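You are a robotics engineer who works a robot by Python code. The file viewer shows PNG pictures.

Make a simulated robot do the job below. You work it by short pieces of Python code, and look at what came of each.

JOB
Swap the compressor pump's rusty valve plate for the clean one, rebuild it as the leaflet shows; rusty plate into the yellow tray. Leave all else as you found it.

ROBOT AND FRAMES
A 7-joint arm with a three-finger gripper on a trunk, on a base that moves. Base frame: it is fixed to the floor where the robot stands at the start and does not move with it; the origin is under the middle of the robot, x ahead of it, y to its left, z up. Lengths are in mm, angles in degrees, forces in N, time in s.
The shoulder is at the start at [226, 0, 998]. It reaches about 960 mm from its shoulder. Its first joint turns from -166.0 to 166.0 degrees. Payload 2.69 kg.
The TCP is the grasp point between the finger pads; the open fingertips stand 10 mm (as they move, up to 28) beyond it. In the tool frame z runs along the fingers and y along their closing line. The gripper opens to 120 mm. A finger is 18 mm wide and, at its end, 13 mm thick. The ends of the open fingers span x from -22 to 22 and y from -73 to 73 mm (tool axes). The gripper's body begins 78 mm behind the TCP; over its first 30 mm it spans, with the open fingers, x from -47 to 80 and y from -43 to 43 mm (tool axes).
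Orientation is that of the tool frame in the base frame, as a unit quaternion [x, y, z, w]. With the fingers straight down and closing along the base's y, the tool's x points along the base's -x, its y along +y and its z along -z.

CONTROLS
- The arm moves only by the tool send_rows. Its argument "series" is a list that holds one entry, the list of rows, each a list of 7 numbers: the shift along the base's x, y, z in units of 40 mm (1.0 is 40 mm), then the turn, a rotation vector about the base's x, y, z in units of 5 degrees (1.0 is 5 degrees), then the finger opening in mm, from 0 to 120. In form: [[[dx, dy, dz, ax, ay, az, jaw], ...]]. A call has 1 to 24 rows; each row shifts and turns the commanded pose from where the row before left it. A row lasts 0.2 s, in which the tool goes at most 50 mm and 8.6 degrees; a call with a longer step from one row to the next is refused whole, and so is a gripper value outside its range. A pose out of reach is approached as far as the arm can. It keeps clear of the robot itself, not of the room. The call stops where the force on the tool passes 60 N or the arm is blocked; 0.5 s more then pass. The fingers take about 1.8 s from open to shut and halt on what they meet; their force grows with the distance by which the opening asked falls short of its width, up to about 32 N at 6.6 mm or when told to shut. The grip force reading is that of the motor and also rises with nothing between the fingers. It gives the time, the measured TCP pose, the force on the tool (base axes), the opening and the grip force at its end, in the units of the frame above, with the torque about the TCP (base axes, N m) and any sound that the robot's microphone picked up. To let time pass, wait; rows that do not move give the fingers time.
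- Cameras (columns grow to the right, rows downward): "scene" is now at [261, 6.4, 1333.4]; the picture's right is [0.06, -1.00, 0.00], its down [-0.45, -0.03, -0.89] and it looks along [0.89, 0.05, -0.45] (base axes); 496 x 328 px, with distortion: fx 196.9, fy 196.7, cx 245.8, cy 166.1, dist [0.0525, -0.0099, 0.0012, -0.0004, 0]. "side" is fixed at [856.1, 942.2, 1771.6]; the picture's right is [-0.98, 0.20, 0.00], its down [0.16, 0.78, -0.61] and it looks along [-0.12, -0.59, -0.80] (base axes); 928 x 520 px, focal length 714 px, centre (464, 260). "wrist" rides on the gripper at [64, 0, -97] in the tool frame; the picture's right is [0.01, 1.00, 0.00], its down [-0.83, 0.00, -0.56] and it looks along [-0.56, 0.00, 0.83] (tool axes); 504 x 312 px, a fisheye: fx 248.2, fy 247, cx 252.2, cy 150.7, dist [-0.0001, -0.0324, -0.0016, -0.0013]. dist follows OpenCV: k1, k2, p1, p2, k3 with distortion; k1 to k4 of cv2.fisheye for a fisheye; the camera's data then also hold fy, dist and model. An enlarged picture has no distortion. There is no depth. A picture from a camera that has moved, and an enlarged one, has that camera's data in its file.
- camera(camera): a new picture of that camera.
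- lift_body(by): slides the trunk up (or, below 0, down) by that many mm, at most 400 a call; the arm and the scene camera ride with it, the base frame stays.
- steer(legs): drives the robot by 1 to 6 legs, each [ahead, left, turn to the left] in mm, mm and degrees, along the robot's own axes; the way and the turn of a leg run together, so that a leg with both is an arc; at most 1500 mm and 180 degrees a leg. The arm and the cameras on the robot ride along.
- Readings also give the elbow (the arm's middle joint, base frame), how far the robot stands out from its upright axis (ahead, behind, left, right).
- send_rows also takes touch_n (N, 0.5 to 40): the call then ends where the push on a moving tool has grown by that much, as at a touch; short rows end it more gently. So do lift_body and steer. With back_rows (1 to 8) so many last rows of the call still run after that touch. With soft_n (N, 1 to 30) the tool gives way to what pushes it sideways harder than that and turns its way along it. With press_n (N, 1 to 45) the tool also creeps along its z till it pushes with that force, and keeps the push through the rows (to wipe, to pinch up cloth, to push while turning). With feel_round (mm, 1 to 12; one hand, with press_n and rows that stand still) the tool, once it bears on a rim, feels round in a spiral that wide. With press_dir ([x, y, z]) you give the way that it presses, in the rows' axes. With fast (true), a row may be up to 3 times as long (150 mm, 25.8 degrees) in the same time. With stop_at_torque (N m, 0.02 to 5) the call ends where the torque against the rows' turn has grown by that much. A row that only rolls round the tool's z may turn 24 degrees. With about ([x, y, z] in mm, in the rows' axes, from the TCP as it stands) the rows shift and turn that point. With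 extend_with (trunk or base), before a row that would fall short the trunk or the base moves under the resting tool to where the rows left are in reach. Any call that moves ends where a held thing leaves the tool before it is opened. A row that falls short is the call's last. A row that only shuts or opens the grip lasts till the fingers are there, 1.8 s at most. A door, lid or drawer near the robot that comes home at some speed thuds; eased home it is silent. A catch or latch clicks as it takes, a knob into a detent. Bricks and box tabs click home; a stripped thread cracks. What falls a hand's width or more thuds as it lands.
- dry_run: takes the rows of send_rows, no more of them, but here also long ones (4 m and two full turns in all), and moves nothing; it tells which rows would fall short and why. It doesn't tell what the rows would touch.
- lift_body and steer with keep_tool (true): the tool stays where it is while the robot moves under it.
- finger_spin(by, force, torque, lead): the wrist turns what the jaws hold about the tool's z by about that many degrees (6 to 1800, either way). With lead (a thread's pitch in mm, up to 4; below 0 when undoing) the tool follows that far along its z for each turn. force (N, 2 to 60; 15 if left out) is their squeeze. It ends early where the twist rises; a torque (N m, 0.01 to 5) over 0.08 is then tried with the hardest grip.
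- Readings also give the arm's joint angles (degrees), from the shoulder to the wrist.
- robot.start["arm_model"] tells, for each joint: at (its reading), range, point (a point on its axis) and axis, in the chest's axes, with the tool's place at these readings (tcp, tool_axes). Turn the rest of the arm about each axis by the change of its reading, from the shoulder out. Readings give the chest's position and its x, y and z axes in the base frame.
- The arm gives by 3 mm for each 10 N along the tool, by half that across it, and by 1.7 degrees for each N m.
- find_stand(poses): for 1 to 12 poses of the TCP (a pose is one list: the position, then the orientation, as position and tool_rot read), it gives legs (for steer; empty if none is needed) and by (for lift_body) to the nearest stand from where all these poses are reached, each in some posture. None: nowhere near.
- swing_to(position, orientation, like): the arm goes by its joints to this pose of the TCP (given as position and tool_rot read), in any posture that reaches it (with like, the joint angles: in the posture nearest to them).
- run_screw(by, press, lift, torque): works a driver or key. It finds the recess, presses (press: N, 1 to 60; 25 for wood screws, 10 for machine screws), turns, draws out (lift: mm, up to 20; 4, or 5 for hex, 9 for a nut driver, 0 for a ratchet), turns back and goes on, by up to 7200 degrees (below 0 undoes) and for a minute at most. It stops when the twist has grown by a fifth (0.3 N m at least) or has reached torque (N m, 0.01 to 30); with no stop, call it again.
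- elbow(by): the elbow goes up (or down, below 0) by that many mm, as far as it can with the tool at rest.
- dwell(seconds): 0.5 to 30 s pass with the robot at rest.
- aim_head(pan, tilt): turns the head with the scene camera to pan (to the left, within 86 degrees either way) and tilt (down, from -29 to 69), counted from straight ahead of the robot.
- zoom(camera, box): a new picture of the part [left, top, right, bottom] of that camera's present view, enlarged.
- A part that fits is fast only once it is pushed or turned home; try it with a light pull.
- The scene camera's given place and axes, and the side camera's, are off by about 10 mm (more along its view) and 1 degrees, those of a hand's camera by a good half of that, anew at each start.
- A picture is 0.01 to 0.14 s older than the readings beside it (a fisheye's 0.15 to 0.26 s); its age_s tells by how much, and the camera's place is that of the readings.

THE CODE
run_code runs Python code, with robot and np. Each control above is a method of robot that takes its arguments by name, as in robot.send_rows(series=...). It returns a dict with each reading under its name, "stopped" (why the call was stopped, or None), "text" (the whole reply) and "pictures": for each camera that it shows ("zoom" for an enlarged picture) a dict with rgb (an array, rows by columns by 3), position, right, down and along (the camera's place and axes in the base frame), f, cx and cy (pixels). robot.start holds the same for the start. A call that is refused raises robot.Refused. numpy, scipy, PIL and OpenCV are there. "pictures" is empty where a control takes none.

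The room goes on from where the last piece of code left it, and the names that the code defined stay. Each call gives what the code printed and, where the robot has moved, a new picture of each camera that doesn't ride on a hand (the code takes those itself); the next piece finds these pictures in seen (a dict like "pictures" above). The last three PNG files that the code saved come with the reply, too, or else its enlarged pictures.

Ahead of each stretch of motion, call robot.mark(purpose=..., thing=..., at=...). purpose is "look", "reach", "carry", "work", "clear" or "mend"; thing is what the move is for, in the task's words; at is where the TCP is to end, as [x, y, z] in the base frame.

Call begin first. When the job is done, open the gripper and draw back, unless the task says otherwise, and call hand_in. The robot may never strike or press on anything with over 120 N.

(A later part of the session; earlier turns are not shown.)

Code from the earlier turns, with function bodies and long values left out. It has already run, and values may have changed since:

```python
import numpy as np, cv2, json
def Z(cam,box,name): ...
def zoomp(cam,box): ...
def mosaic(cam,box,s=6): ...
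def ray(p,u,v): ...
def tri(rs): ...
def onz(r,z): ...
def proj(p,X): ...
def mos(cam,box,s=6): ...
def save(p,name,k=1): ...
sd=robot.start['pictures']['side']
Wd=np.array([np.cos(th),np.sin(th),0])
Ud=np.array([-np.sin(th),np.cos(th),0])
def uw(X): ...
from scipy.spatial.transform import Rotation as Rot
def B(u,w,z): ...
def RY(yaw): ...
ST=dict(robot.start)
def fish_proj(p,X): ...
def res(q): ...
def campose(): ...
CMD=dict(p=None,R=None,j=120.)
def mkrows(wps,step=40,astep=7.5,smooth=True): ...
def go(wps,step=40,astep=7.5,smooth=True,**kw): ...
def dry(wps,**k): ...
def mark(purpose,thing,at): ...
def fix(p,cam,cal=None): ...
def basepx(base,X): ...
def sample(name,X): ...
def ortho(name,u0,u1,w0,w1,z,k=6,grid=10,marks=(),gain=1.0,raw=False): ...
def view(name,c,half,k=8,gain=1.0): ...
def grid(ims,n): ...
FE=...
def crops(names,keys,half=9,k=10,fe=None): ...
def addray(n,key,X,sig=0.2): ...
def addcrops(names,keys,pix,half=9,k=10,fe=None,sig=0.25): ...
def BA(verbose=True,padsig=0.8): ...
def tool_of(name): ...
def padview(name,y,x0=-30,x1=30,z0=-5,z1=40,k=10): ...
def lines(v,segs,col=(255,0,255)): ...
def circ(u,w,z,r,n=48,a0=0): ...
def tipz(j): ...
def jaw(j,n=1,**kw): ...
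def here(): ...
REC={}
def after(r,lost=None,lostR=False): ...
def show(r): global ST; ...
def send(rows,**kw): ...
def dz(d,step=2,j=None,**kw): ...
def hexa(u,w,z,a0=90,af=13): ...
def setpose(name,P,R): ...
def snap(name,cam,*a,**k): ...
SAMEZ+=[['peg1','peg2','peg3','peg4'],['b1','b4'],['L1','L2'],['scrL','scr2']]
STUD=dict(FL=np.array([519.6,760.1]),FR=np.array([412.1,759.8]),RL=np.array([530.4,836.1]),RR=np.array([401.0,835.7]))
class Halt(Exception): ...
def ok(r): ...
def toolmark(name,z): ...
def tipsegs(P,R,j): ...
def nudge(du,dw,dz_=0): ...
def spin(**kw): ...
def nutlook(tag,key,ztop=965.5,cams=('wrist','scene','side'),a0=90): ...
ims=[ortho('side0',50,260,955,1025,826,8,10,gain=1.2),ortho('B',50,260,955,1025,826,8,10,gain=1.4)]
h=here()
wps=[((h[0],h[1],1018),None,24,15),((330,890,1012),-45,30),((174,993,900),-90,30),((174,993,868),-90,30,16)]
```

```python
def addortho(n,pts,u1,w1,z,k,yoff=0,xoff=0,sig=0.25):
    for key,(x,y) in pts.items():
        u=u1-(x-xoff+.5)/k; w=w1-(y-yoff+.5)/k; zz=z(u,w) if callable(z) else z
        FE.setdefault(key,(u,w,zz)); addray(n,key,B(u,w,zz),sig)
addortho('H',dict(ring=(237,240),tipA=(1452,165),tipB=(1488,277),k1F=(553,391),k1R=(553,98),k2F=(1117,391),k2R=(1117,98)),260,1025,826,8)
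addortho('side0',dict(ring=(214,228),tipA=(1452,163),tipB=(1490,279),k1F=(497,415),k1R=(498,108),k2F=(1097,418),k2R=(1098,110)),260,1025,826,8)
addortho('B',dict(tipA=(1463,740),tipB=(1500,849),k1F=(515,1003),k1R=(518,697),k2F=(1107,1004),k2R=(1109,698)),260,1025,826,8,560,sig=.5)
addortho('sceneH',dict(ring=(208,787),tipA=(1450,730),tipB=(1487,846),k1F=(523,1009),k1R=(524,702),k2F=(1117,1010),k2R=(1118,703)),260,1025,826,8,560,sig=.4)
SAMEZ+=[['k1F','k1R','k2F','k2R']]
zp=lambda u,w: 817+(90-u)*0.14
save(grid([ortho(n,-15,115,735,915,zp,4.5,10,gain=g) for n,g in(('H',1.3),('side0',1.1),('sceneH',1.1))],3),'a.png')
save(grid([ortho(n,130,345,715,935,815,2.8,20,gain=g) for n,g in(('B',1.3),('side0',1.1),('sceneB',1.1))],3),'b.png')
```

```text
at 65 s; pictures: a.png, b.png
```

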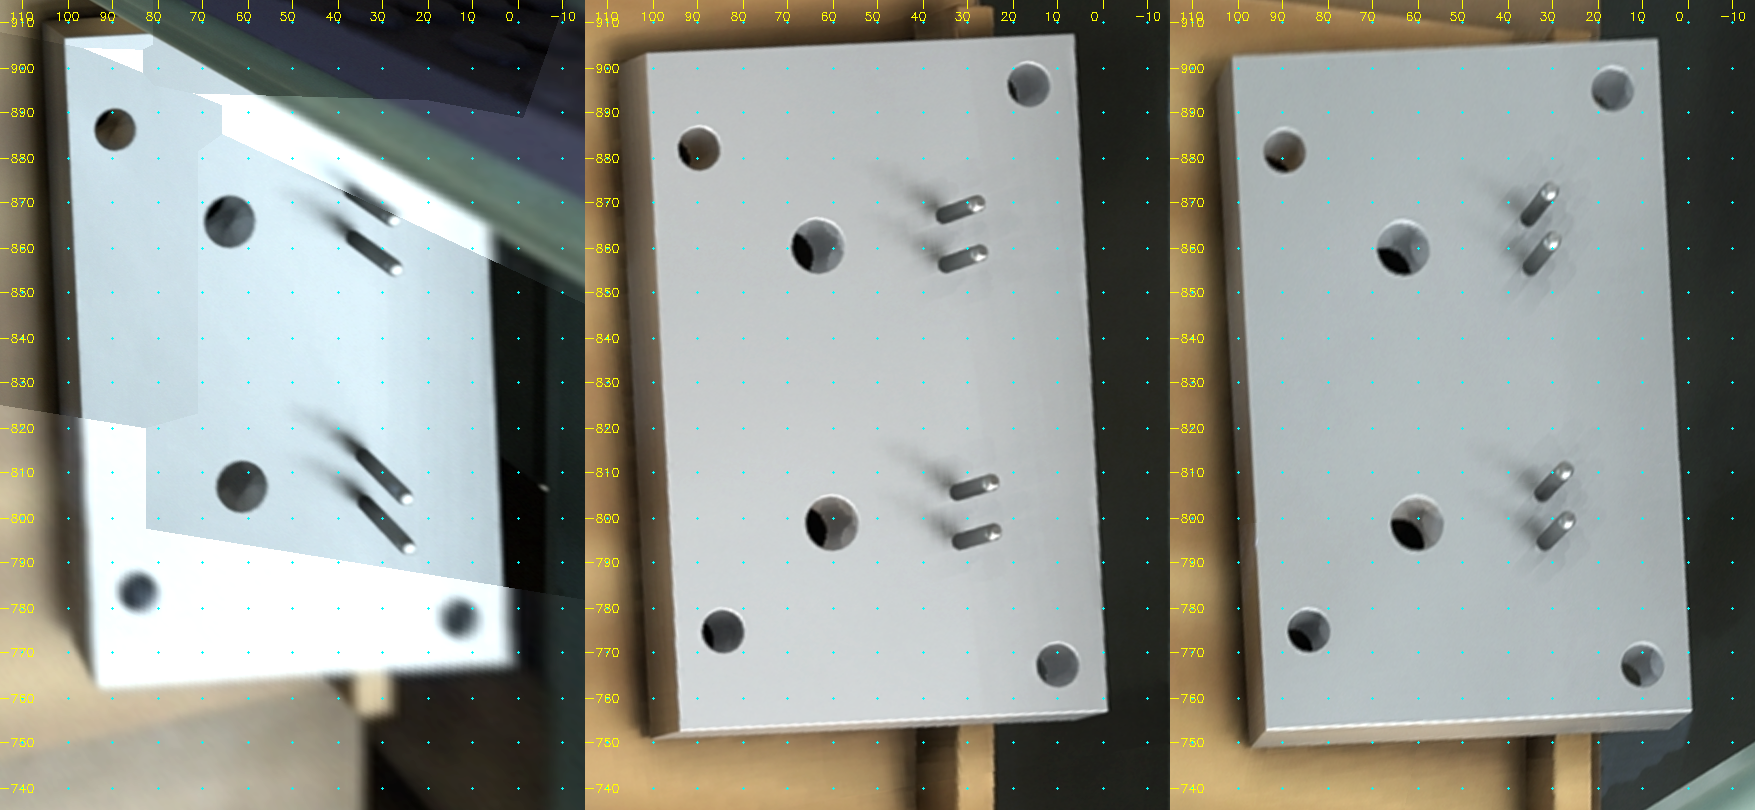

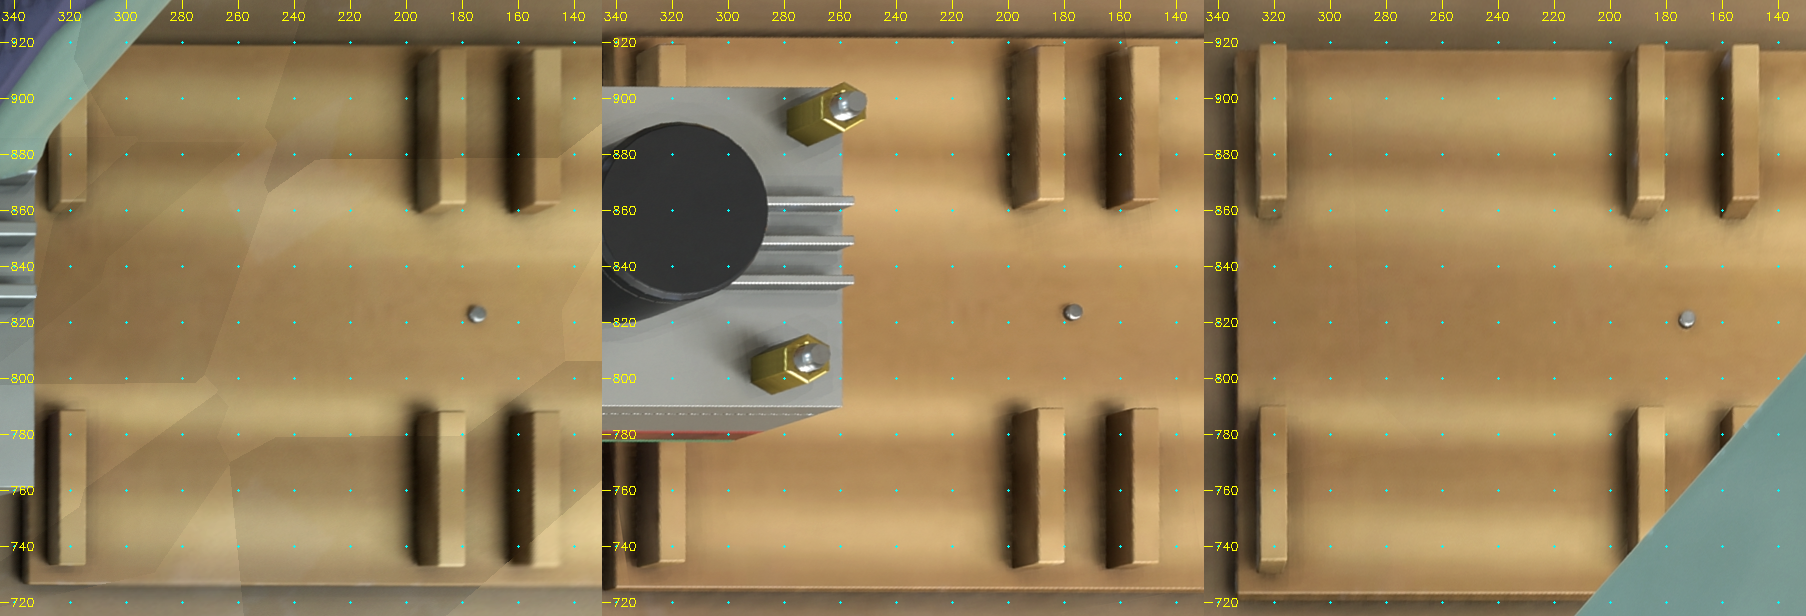

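```python
addortho('H',dict(cA=(115,129),cP1=(229,221),cP2=(242,486),cB=(138,592),cC=(459,618)),115,915,zp,4.5,sig=.6)
addortho('side0',dict(cA=(699,148),cP1=(817,245),cP2=(832,522),cB=(723,630),cC=(1057,664),cD=(1028,84)),115,915,zp,4.5,0,585,sig=.3)
addortho('sceneH',dict(cA=(1284,150),cP1=(1403,247),cP2=(1417,522),cB=(1309,629),cC=(1642,664),cD=(1612,88)),115,915,zp,4.5,0,1170,sig=.4)
addortho('B',dict(r1=(86,410),r2=(464,411),r3=(465,203)),345,935,815,2.8,sig=.5)
addortho('side0',dict(r2=(1063,408),r3=(1064,200)),345,935,815,2.8,0,602,sig=.5)
addortho('sceneB',dict(r1=(1286,406),r2=(1664,406),r3=(1664,197),scrR=(1686,318)),345,935,815,2.8,0,1204,sig=.5)
SAMEZ+=[['r1','r2','r3'],['cA','cB'],['cC','cD']]
# close views of the front left stud
addortho('F',dict(sFL=(293,312)),545,785,969.5,12,sig=.12)
BA()
```

```text
wrist [-0.4, 0.62, 0.27, -0.93, -0.68, 3.74]
side [0.03, -0.23, -0.4, -1.77, -1.48, 3.26]
scene [0.47, 0.61, 1.57, -7.21, 2.46, 13.29]
wrist sd [0.1, 0.07, 0.07, 0.35, 0.37, 0.6] cam in tool [62.48, -1.43, -93.61]
L1 [812.13, 872.06, 812.39] [0.64, 0.71, 0.91]
L2 [887.06, 872.93, 812.39] [0.76, 0.79, 0.91]
b1 [754.8, 830.22, 812.47] [0.56, 0.58, 0.86]
b4 [904.82, 831.06, 812.47] [1.04, 0.81, 0.87]
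bFL [563.58, 748.51, 808.59] [0.39, 0.43, 0.86]
bFR [369.78, 747.27, 808.58] [0.42, 0.37, 0.86]
cA [84.3, 881.4, 812.18] [0.68, 0.54, 0.89]
cB [78.76, 773.87, 812.19] [0.68, 0.54, 0.88]
cC [2.87, 766.15, 821.74] [0.84, 0.6, 0.95]
cD [9.72, 895.6, 821.73] [0.88, 0.64, 0.96]
cP1 [57.24, 859.83, 815.21] [0.78, 0.55, 0.96]
cP2 [54.21, 797.93, 815.57] [0.77, 0.56, 0.96]
hFL [541.98, 748.49, 953.49] [0.39, 0.39, 0.77]
hFR [390.95, 747.4, 953.48] [0.44, 0.35, 0.77]
k1F [188.0, 975.36, 816.58] [0.52, 0.45, 0.88]
k1R [187.69, 1014.42, 816.59] [0.55, 0.47, 0.88]
k2F [112.17, 974.83, 816.58] [0.64, 0.47, 0.88]
k2R [111.87, 1013.96, 816.57] [0.67, 0.51, 0.88]
peg1 [741.34, 753.45, 811.0] [0.56, 0.57, 0.85]
peg2 [791.29, 753.93, 810.99] [0.63, 0.61, 0.85]
peg3 [841.15, 754.05, 811.0] [0.7, 0.66, 0.85]
peg4 [891.12, 754.51, 811.03] [0.79, 0.72, 0.85]
r1 [314.55, 788.08, 813.31] [0.56, 0.56, 1.02]
r2 [178.93, 787.23, 813.3] [0.78, 0.54, 1.02]
r3 [178.35, 861.83, 813.31] [0.77, 0.61, 1.02]
ring [230.66, 995.55, 823.83] [0.49, 0.46, 0.89]
sFL [520.11, 759.35, 969.23] [0.37, 0.38, 0.75]
sFR [412.4, 758.61, 969.21] [0.44, 0.36, 0.75]
sRL [530.54, 835.42, 969.23] [0.42, 0.47, 0.75]
scr2 [913.66, 790.12, 806.33] [0.93, 0.77, 0.85]
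scrL [618.93, 847.62, 806.32] [0.39, 0.48, 0.84]
scrR [167.45, 824.32, 806.3] [0.71, 0.46, 0.85]
tipA [72.69, 1004.45, 821.38] [0.84, 0.54, 0.98]
tipB [68.14, 989.89, 821.46] [0.81, 0.52, 0.96]
tube [666.12, 768.06, 838.94] [0.47, 0.5, 0.86]
A [0.11, 0.1, 0.05, 1.13, -0.55, -0.96]
B [-0.0, 0.04, -0.01, 0.38, -0.14, 1.05]
D [0.01, -0.02, -0.02, -0.4, -0.3, 0.13]
E [-0.04, -0.05, -0.01, -0.27, 0.32, 0.01]
F [-0.02, -0.02, -0.0, -0.41, 0.33, 0.05]
H [-0.03, -0.02, 0.0, 0.1, 0.12, -0.32]
rms 0.64 [('A', 'sFR', np.float64(1.9)), ('sceneB', 'bFR', np.float64(1.8)), ('D', 'b1', np.float64(1.6)), ('B', 'sFR', np.float64(1.6)), ('side0', 'L1', np.float64(1.4))]
pads [0.6 0.5 1.  1.5 0.3 0.8 0.4 0.9 0.3 0.8 0.6 1.2]
at 65 s; pictures: none, as the robot has not moved
```

```python
STUD=dict(FL=np.array([520.1,759.3]),FR=np.array([412.4,758.6]),RL=np.array([530.5,835.4]),RR=np.array([401.0,834.55])); PC=np.array([466.0,797.0]); PY=-0.37
im=ortho('H',60,250,975,1015,820.5,9,10,gain=1.4); save(im,'a.png')
ok(go([((163.5,995.0,850),-89.7,30),((163.5,995.0,837.5),-89.7,30)],step=10))
ok(jaw(0))
REC['wrench']=(here(),CMD['R'])
snap('I','wrist',55,200,970,1020,815,830); snap('sideI','side',55,250,960,1030,805,850)
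save(grid([ortho('I',60,250,975,1015,820.5,9,10,gain=1.4)],1),'b.png')
```

```text
t66.6 read [164.9, 993.9, 838.1] F [0.6, 0.3, 0.1] T [-0.01, 0.01, -0.03] g 30.5 0.0 J [67, 100, -88, 91, -80, 91, -66]
    est [163.62, 994.9, 837.55] rot [0.01, 0.02, -89.73] resid [0.8, -0.7, 0.2] [-0.09, 0.25, -0.42]
t67.6 read [164.9, 994.0, 838.0] F [0.3, 0.6, 0.2] T [-0.02, -0.02, 0.04] g 13.3 31.2 J [67, 100, -88, 91, -80, 91, -66]
    mean force: [0.26, -0.2, -0.32]
    est [163.62, 994.9, 837.55] rot [0.01, 0.02, -89.73] resid [0.5, -0.9, -0.1] [-0.08, 0.16, 0.08]
at 68 s; pictures: scene, side, a.png, b.png
```

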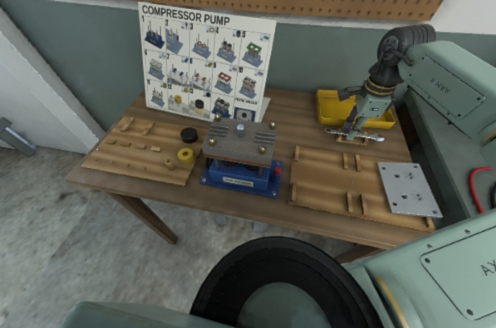

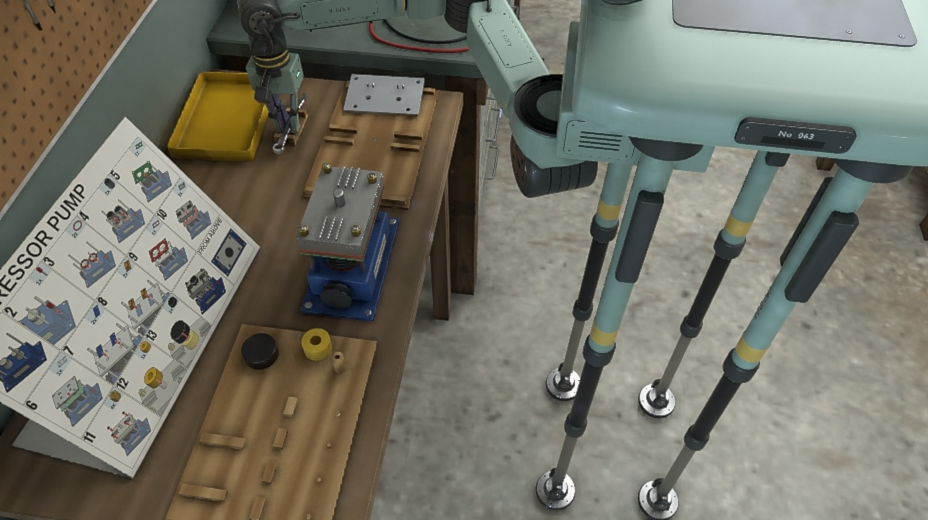

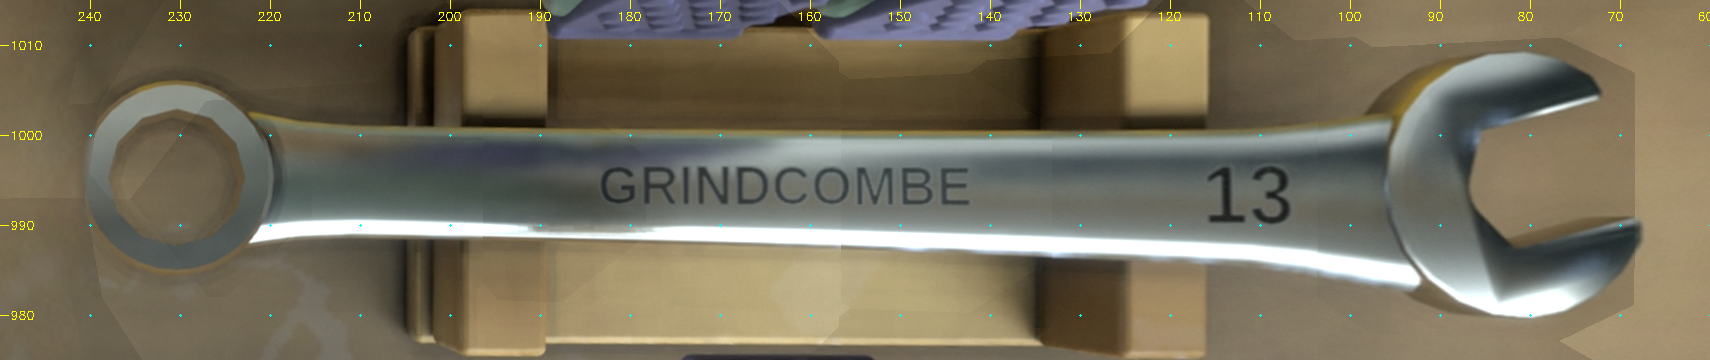

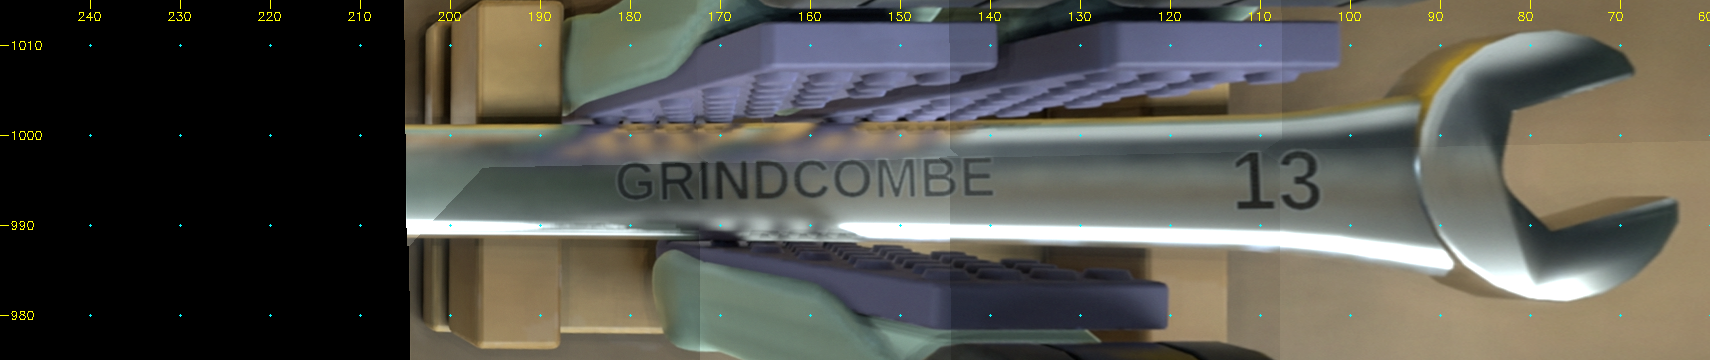

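```python
print('leaflet top right',uw(tri([ray(robot.start['pictures']['scene'],246,131),ray(sd,126,117)])[0]))
WJ=np.array([-85.0,1.8,18.4]); WA=16.0
def dirv(a): a=np.radians(a); return np.array([np.sin(a),np.cos(a)])   # (u,w), angle from +w, counter-clockwise
def wpose(key,a,back=0,z=960.0):
    psi=a-WA; c=STUD[key]-back*dirv(a); R=RY(psi)
    return tuple(uw(B(c[0],c[1],z)-R.apply(WJ))),psi
tp,psi=wpose('RR',-180+PY,23); print(np.round(tp,1),psi)
h=here()
wps=[((h[0],h[1],880),None,0,20),((240,975,975),-140,0),((tp[0],tp[1],1005),psi,0),(tp,psi,0,12)]
dry(wps)
mark('carry','wrench',tp)
ok(go(wps))
def wlook(tag,key,a,back,cams=('wrist','side','scene'),z=962.8,k=11):
    u,w=STUD[key]; c=STUD[key]-back*dirv(a); m=(STUD[key]+c)/2; ims=[]
    for cam in cams:
        snap(tag+cam,cam,m[0]-27,m[0]+27,m[1]-27,m[1]+27,953,970)
        ims.append(ortho(tag+cam,m[0]-27,m[0]+27,m[1]-27,m[1]+27,z,k,10,marks=[(u,w,.3),(c[0],c[1],6.8)],gain=1.3))
    save(grid(ims,len(ims)),'a.png'); return m
m=wlook('J','RR',-180+PY,23); print(m)
```

```text
leaflet top right [ 438.4 1101.9 1063.5]
[378.6 939.6 978.4] -196.37
23 every row is in reach
t72.5 read [378.9, 939.6, 978.6] F [0.6, 0.5, -1.5] T [-0.03, -0.04, -0.01] g 13.3 32.0 J [54, 114, -76, 102, -63, 98, 69]
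    est [378.52, 939.62, 978.69] rot [0.02, 0.01, 163.64] resid [-0.9, 0.0, 1.3] [0.08, -0.19, 0.13]
[400.9 846. ]
at 73 s; pictures: scene, side, a.png
```

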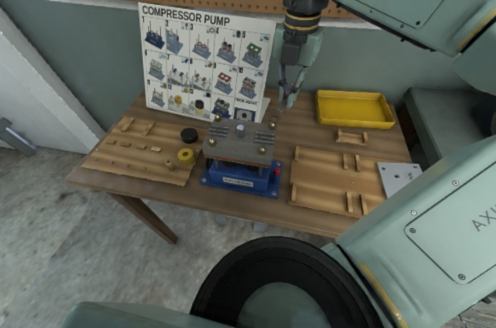

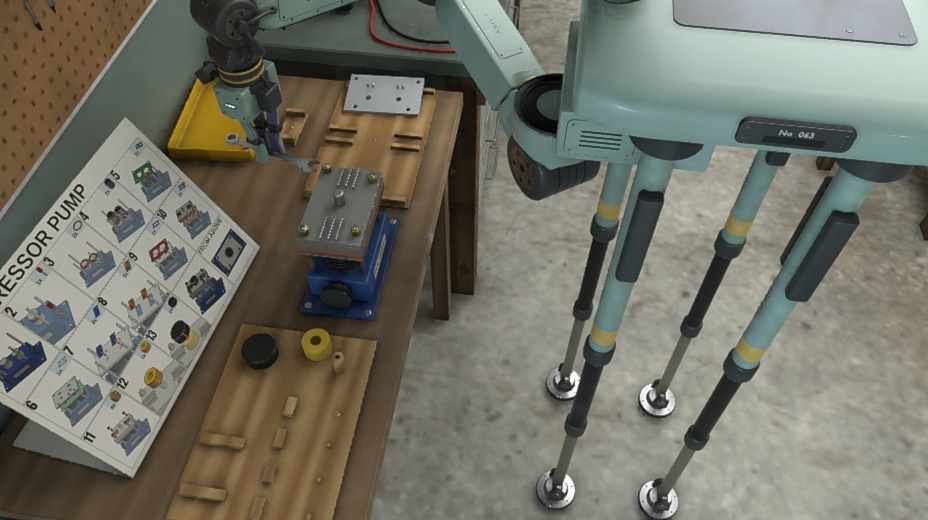

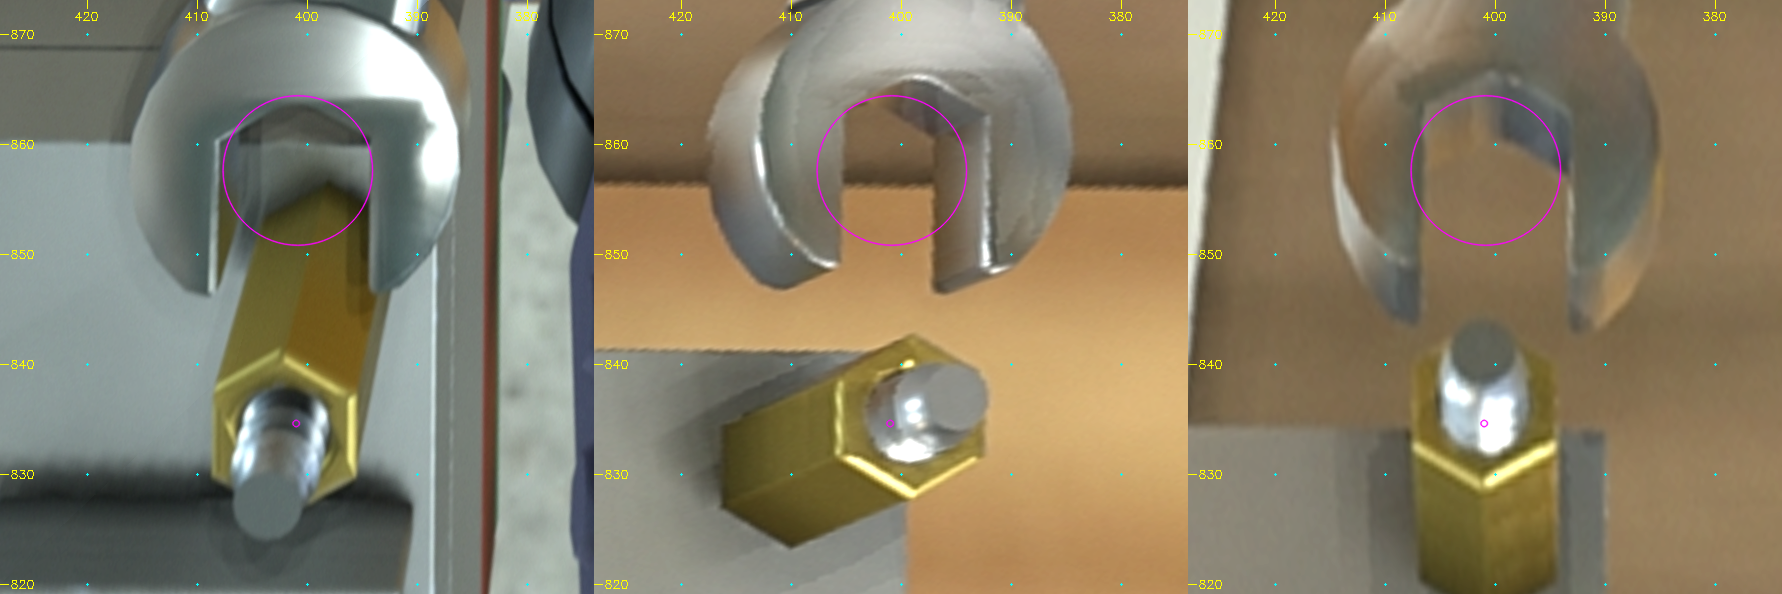

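```python
WJ=np.array([-85.0,2.3,16.3])
mark('work','rear right nut',wpose('RR',-180+PY,0)[0])
h=here(); d=dirv(-180+PY)
ok(go([((h[0]+0.55,h[1]-6,h[2]-2.0),None,0)],step=4,smooth=False))
r=send([[*(B(d[0],d[1],0)*2.3/40),0,0,0,0]]*8,touch_n=4)
def nutT(key):
    F=np.array(ST.get('mean force',ST['wrist_force'])); c=B(*STUD[key],960); 
    return ST['torque'][2]+np.cross((np.array(ST['position'])-c)/1000,F)[2]
def arc(key,deg,step=1.5,lead=0,**kw):
    c=B(*STUD[key],0); n=int(np.ceil(abs(deg)/step)); p=CMD['p'].copy(); rows=[]; Rz=Rot.from_euler('z',deg/n,degrees=True)
    for i in range(n):
        q=c+Rz.apply(p-c); rows.append([*((q-p)/40),0,0,deg/n/5*(1-lead),0]); p=q
    r=send(rows,**kw); print('    torque about nut %.2f'%nutT(key)); return r
m=wlook('K','RR',-180+PY,0)
```

```text
t73.2 read [378.9, 933.2, 977.3] F [-0.4, 0.4, -1.2] T [-0.0, 0.02, -0.02] g 13.3 32.1 J [55, 114, -76, 104, -63, 97, 69]
    est [378.95, 933.56, 976.86] rot [0.04, 0.01, 163.65] resid [-1.0, -0.5, 0.8] [0.04, -0.13, 0.16]
t75.1 read [378.9, 915.3, 977.4] F [-0.1, 2.4, -0.6] T [-0.09, -0.07, 0.05] g 13.3 31.7 J [57, 114, -74, 107, -62, 97, 71]
    est [379.03, 915.18, 976.97] rot [0.05, -0.01, 163.64] resid [-0.5, 0.2, 0.9] [-0.17, -0.12, -0.13]
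at 75 s; pictures: scene, side, a.png
```

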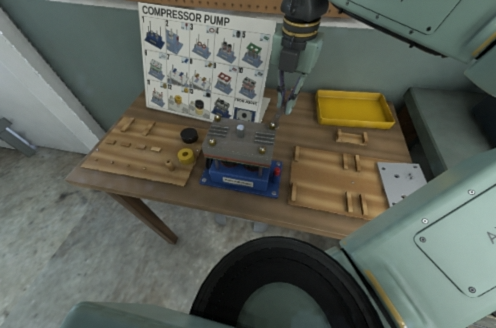

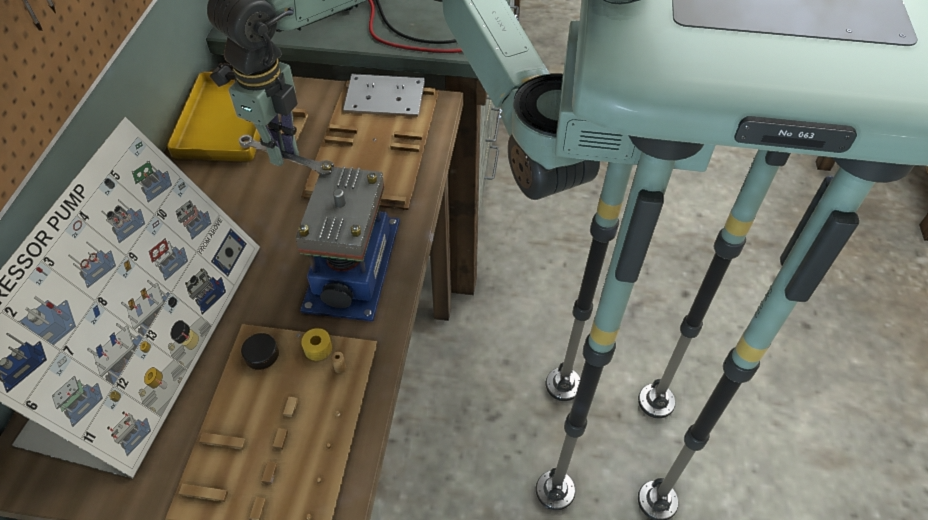

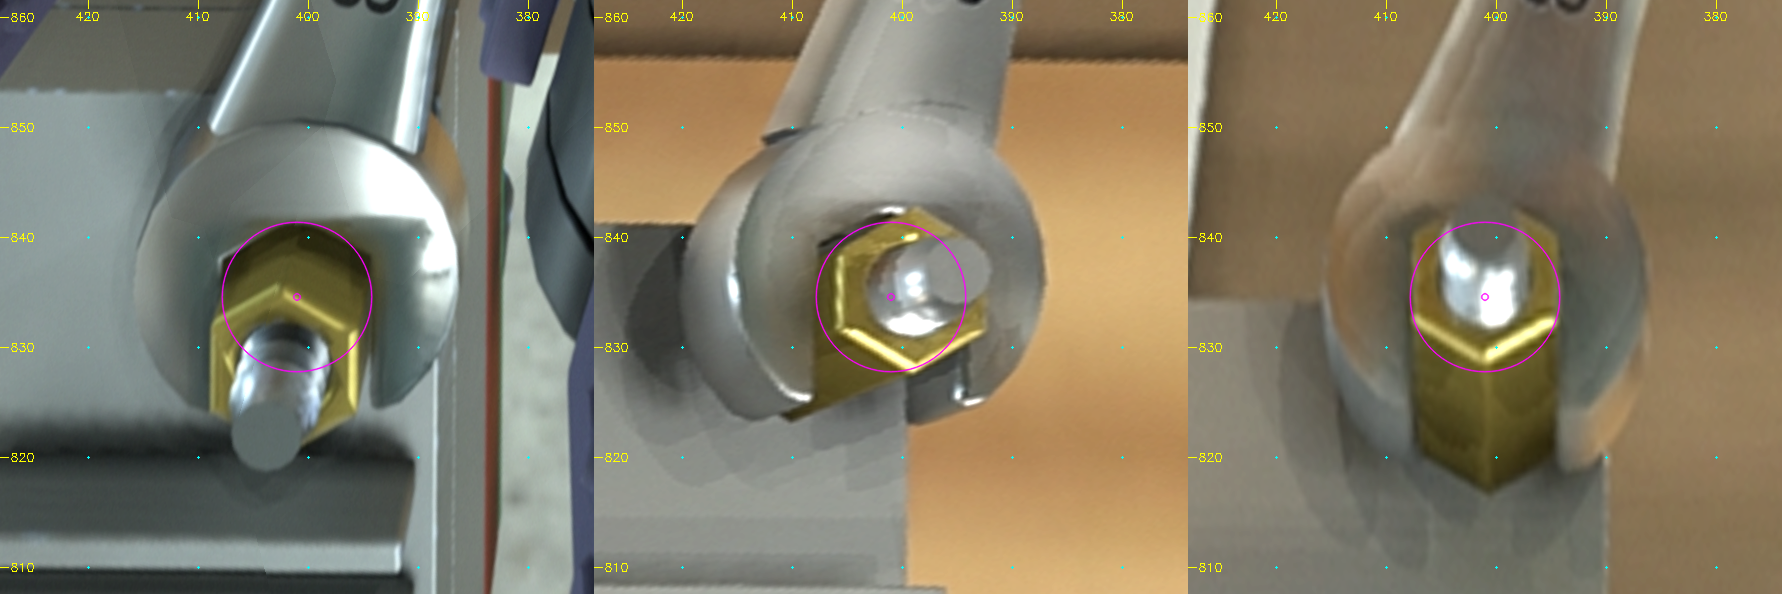

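```python
WJ=CMD['R'].inv().apply(B(*STUD['RR'],960)-CMD['p']); print(WJ)
tot=0; TQ=[]
for d in (6,3,3,4):
    r=arc('RR',d,1.5); tot+=d; TQ.append((tot,nutT('RR')))
    if r['stopped'] or abs(TQ[-1][1])>3.2: break
print(TQ)
m=wlook('K','RR',-180+PY,0)
```

```text
[-83.6   1.6  17. ]
t76.2 read [386.3, 918.5, 977.1] F [-5.7, 3.5, -1.2] T [0.09, -0.13, -0.44] g 13.3 31.4 J [55, 114, -74, 107, -63, 98, 67]
    est [387.54, 917.05, 976.96] rot [0.05, -0.01, 169.64] resid [-1.4, 0.7, -0.2] [0.03, -0.45, -1.37]
    torque about nut -0.86
t76.9 read [390.5, 918.6, 976.7] F [-4.4, 1.8, 0.0] T [-0.06, -0.13, -0.45] g 13.3 31.9 J [55, 114, -74, 106, -63, 98, 65]
    est [391.8, 917.65, 976.97] rot [0.05, -0.02, 172.64] resid [-1.8, 0.2, 0.2] [0.08, -0.38, -1.1]
    torque about nut -0.80
t77.5 read [393.7, 918.5, 977.6] F [-6.2, 2.4, -0.2] T [-0.02, -0.16, -0.32] g 13.3 31.9 J [54, 113, -74, 106, -63, 98, 62]
    est [396.11, 918.03, 977.0] rot [0.05, -0.02, 175.64] resid [-1.7, 0.4, 0.7] [-0.02, -0.38, -1.3]
    torque about nut -0.83
t78.4 read [400.6, 918.7, 977.9] F [-4.7, 5.9, 0.8] T [-0.03, -0.13, -0.3] g 13.3 31.7 J [53, 113, -74, 106, -64, 98, 59]
    est [401.93, 918.15, 977.02] rot [0.05, -0.02, 179.64] resid [-0.9, -0.7, 0.7] [-0.04, -0.31, -1.13]
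    torque about nut -0.70
[(6, np.float64(-0.8644052791619119)), (9, np.float64(-0.8043796624729194)), (12, np.float64(-0.8266857632206395)), (16, np.float64(-0.6965060024290054))]
at 78 s; pictures: scene, side, a.png
```

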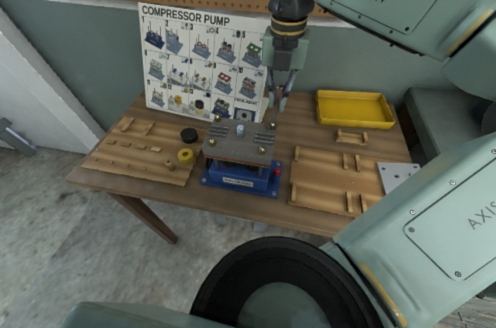

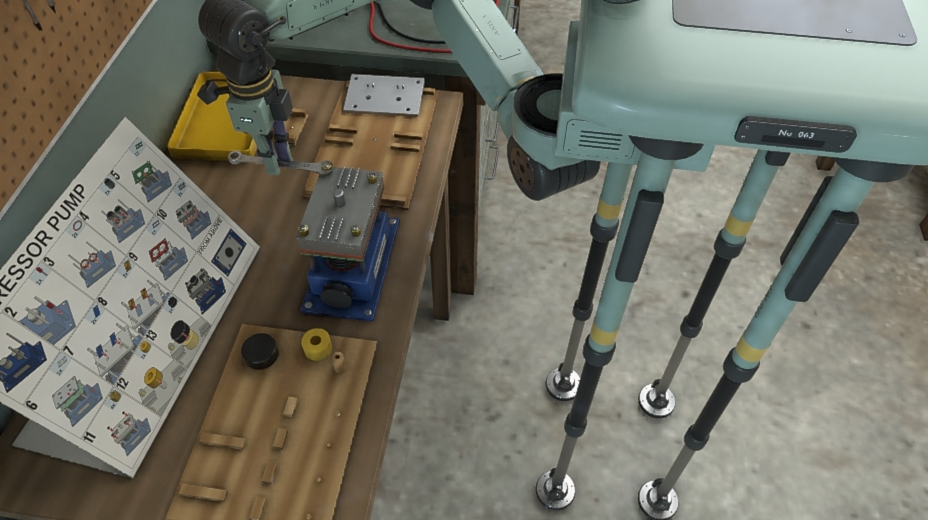

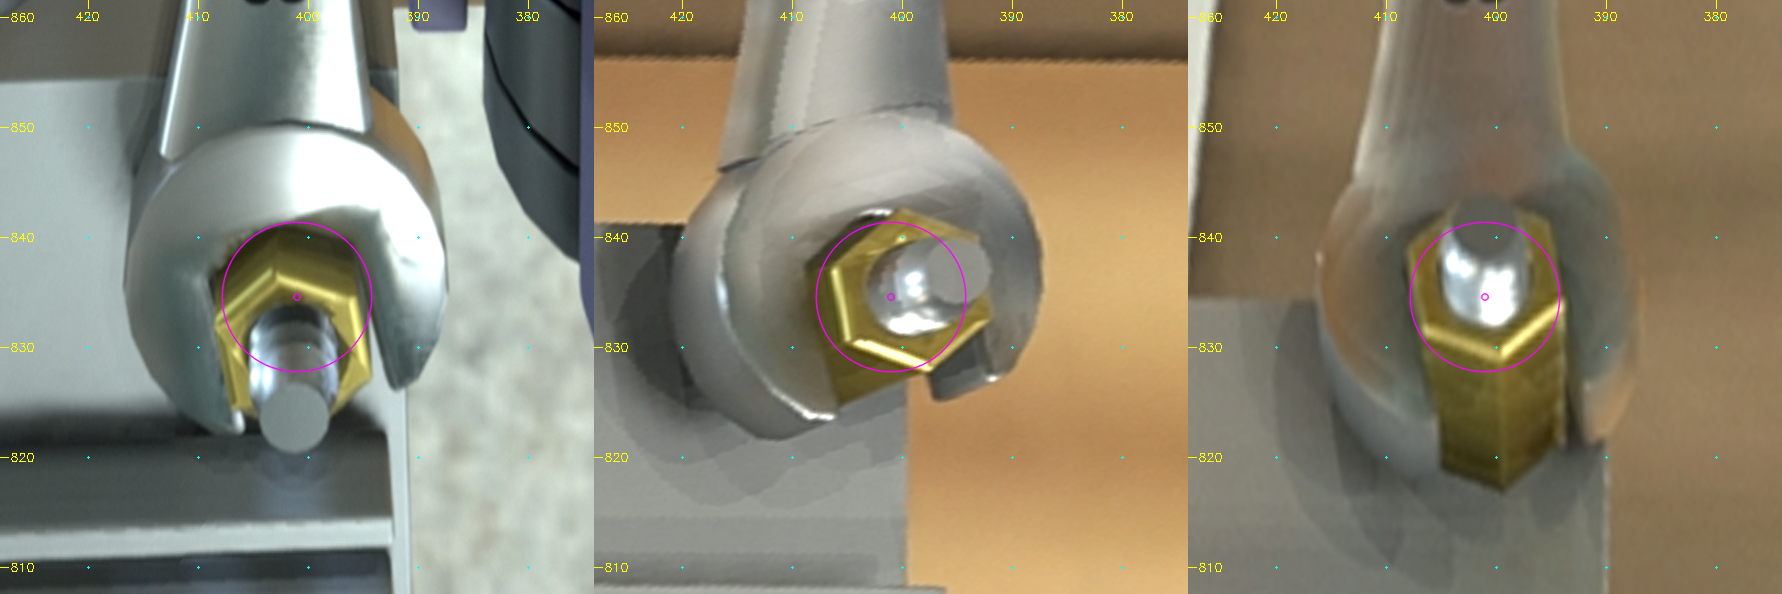

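```python
_after=after
def after(r,lost=None,lostR=False):
    F=np.array(r.get('mean force',r['wrist_force']),float)
    if lost is None and (np.linalg.norm(F)>2.5 or abs(r['torque'][2])>0.12):
        show(r); print('    est',np.round(uw(CMD['p']),2).tolist(),'rot',np.round(uw((CMD['R']*RY(0).inv()).as_rotvec(degrees=True)),2).tolist(),'(loaded)'); return r
    return _after(r,lost,lostR)
for d in (16,16,17):
    r=arc('RR',d,3); tot+=d; TQ.append((tot,nutT('RR')))
    if r['stopped'] or abs(TQ[-1][1])>3.2: break
print(np.round(TQ,2).tolist())
m=wlook('K','RR',-180+PY,0)
```

```text
t80.1 read [426.0, 915.4, 975.9] F [-0.7, 5.7, 0.1] T [-0.05, -0.06, 0.11] g 13.3 31.6 J [49, 111, -73, 106, -64, 100, 46]
    est [424.94, 914.66, 977.02] rot [-0.04, 0.02, -164.36] (loaded)
    torque about nut -0.09
t81.7 read [447.5, 904.2, 977.0] F [0.2, 3.5, -0.7] T [-0.06, 0.04, 0.14] g 13.3 32.4 J [47, 110, -71, 108, -65, 101, 35]
    est [446.09, 904.96, 977.02] rot [-0.03, 0.03, -148.36] (loaded)
    torque about nut -0.01
t83.1 read [466.2, 889.6, 978.5] F [2.8, 1.2, -1.0] T [-0.11, 0.09, -0.04] g 13.3 31.7 J [44, 108, -69, 110, -65, 102, 23]
    est [464.71, 888.7, 977.02] rot [-0.03, 0.03, -131.36] (loaded)
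    torque about nut 0.04
[[6.0, -0.86], [9.0, -0.8], [12.0, -0.83], [16.0, -0.7], [32.0, -0.09], [48.0, -0.01], [65.0, 0.04]]
at 83 s; pictures: scene, side, a.png
```

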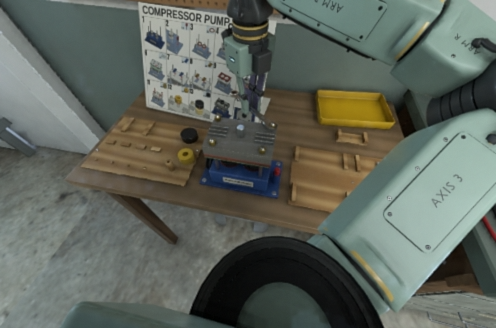

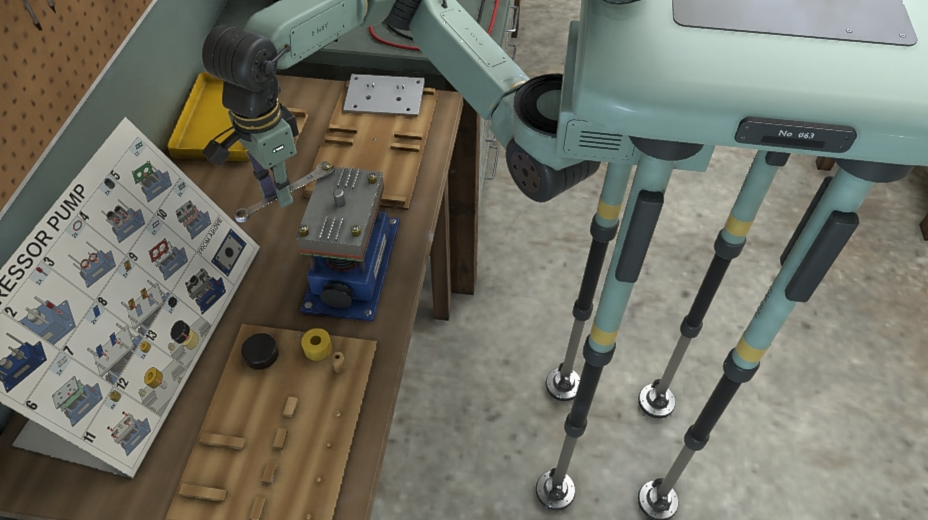

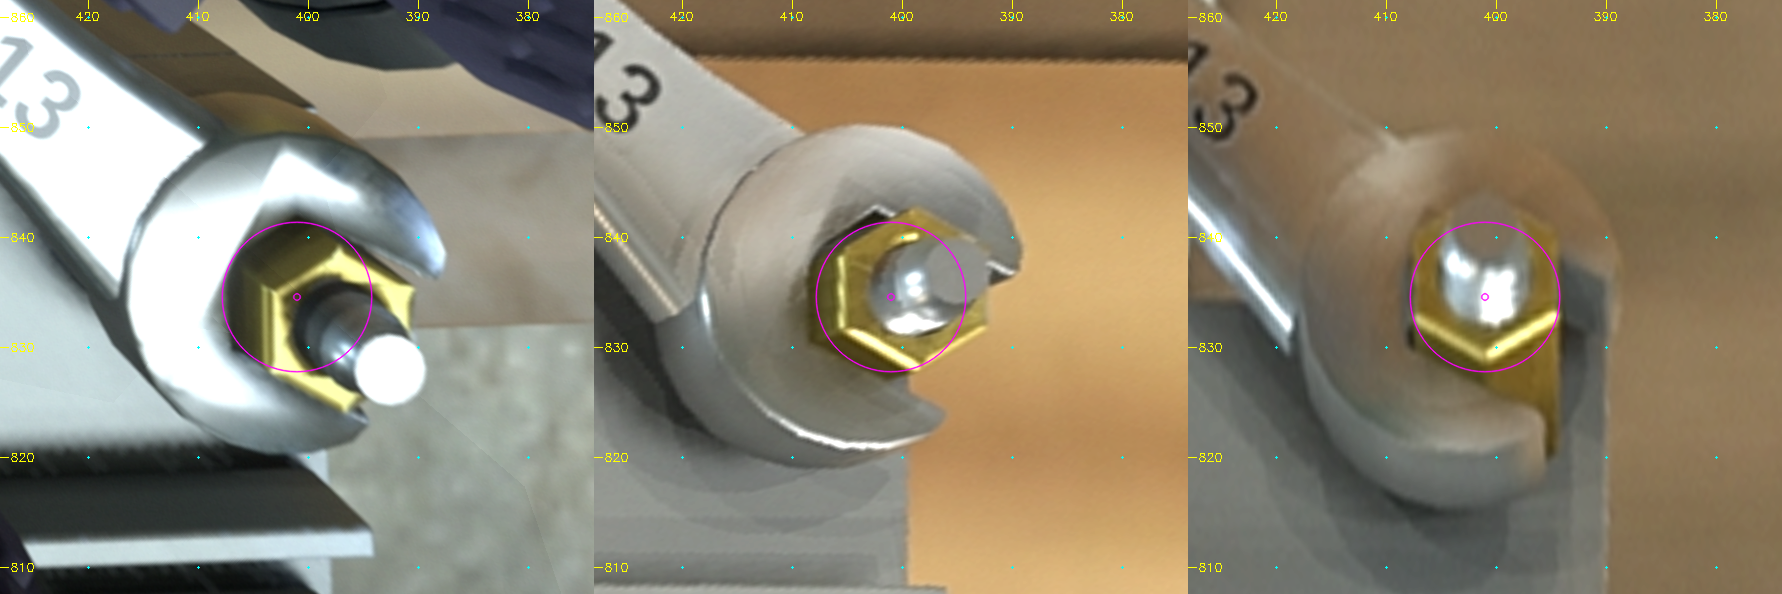

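```python
def wnext(key,a,thing,back=21,via=(),z=960.0):
    h=here(); psi0=(CMD['R']*RY(0).inv()).as_euler('zyx',degrees=True)[0]; d=dirv(psi0+WA)
    p1=(h[0]-16*d[0],h[1]-16*d[1],h[2]); p2=(h[0]-22*d[0],h[1]-22*d[1],h[2]+22)
    tp,psi=wpose(key,a,back,z)
    wps=[(p1,None,0,8),(p2,None,0,12)]+list(via)+[((tp[0],tp[1],tp[2]+22),psi,0,30),(tp,psi,0,11)]
    mark('carry','wrench to '+thing,tp)
    ok(go(wps)); return wlook('K',key,a,back)
WJ=np.array([-83.9,1.7,17.0])
m=wnext('RL',-120+PY,'rear left nut'); print(m)
```

```text
t86.1 read [608.9, 903.7, 977.4] F [-0.1, 0.3, -1.1] T [-0.0, -0.01, 0.0] g 13.3 32.0 J [22, 112, -78, 96, -66, 99, 35]
    est [607.85, 905.45, 977.05] rot [-0.02, 0.01, -136.39] resid [1.0, -1.2, 0.3] [-0.14, -0.15, -0.36]
[539.6 840.7]
at 86 s; pictures: scene, side, a.png
```

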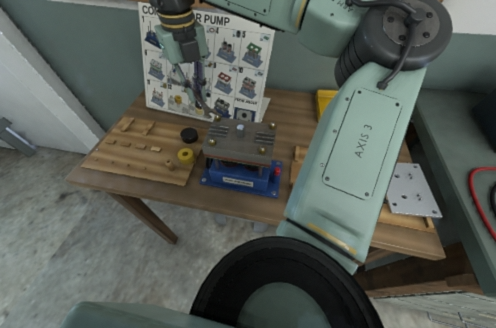

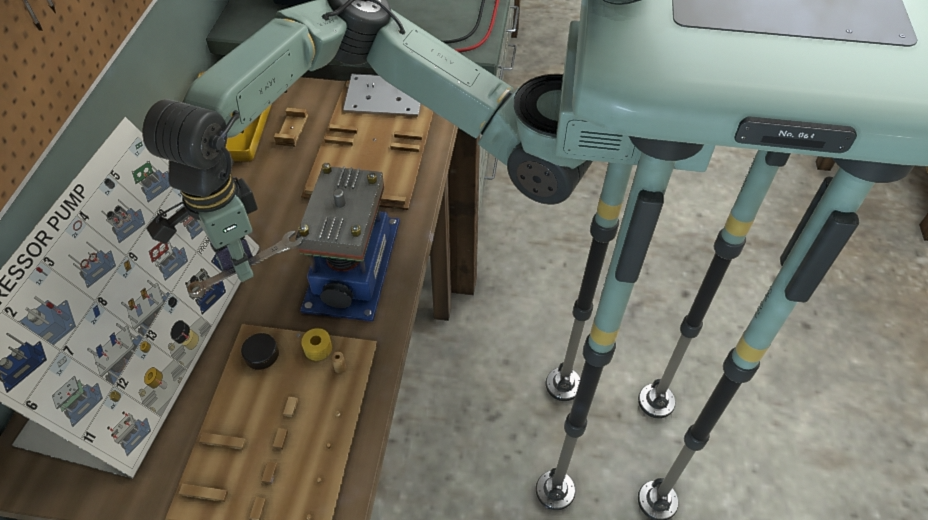

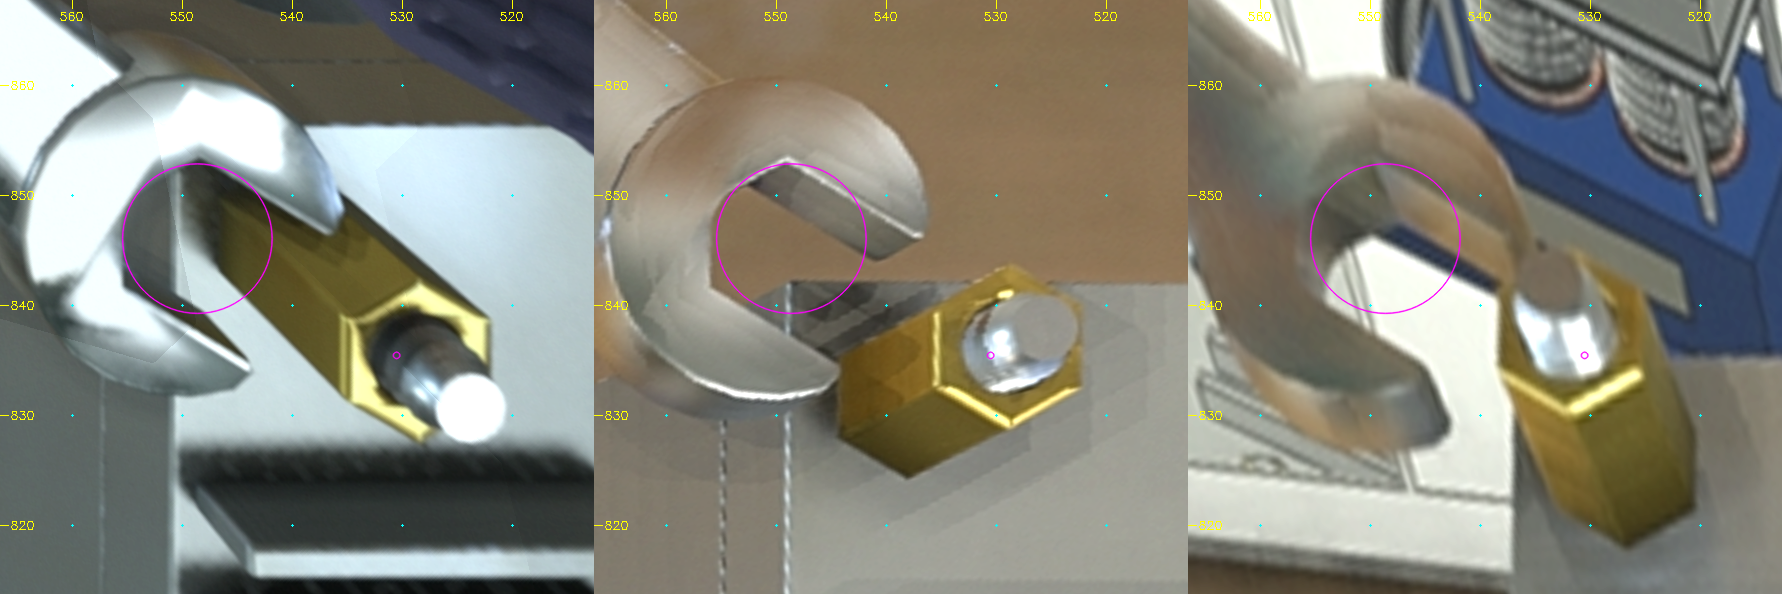

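```python
def wlook(tag,key,a,back,cams=('wrist','side','scene'),zj=963.0,zn=965.2,k=14):
    u,w=STUD[key]; d=dirv(a); t=dirv(a+90); ims=[]
    ts=(np.arange(int(36*k))+.5)/k-18; ss=(np.arange(int(46*k))+.5)/k-36; TT,SS=np.meshgrid(ts,ss)
    UU=u+SS*d[0]+TT*t[0]; WW=w+SS*d[1]+TT*t[1]; ZZ=np.where(SS<-8.5,zj,zn) if back>15 else np.full_like(SS,zn)
    X=UU[...,None]*Ud+WW[...,None]*Wd+ZZ[...,None]*np.array([0,0,1.]); m=STUD[key]-13*d
    for cam in cams:
        snap(tag+cam,cam,m[0]-27,m[0]+27,m[1]-27,m[1]+27,953,970)
        im=np.clip(sample(tag+cam,X)*1.15,0,255).astype(np.uint8)
        for tt in(-6.5,6.5):
            x=int((tt+18)*k)
            for y in range(0,im.shape[0],8): im[y:y+3,x]=(255,0,255)
        cv2.circle(im,(18*k,36*k),2,(255,0,255),-1); ims.append(im)
    save(grid(ims,len(ims)),'a.png'); print('picture right = +t =',np.round(t,2).tolist(),'(u,w); 14 px per mm')
def wslide(key,a,dt,ds=0.0,back=21,dzz=0):
    """dt: jaw is seen this far to the picture's right of the nut; ds: seen this much nearer than planned"""
    d=dirv(a); t=dirv(a+90); e=dt*t+ds*d; nudge(e[0],e[1])
    tp,psi=wpose(key,a,back-2.5); ok(go([((tp[0],tp[1],tp[2]+dzz),None,0)],step=4,smooth=False))
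    n=8; return send([[*(B(d[0],d[1],0)*(back-2.5+0.2)/n/40),0,0,0,0]]*n,touch_n=4)
mark('work','rear left nut',wpose('RL',-120+PY+64,0)[0])
print(dirv(-120+90))
a=-120+PY; tt=dirv(a+90); dt=float(np.array([0.5,-0.86])@tt); print(dt)
r=wslide('RL',a,dt)
wlook('K','RL',a,0)
```

```text
[-0.5  0.9]
-0.9947805601130622
t86.7 read [606.4, 904.6, 976.3] F [-0.4, -0.7, -0.8] T [-0.01, 0.03, -0.01] g 13.3 32.2 J [22, 112, -77, 96, -66, 99, 35]
    est [605.57, 904.28, 977.0] rot [-0.03, 0.01, -136.41] resid [-0.1, -0.3, 0.0] [-0.09, -0.16, -0.29]
t88.7 read [590.3, 894.8, 976.9] F [3.5, -0.0, 0.1] T [-0.02, 0.08, -0.12] g 13.3 32.0 J [25, 112, -76, 100, -65, 99, 36]
    est [589.44, 894.82, 977.0] rot [-0.03, 0.01, -136.41] (loaded)
picture right = +t = [-0.51, 0.86] (u,w); 14 px per mm
at 89 s; pictures: scene, side, a.png
```

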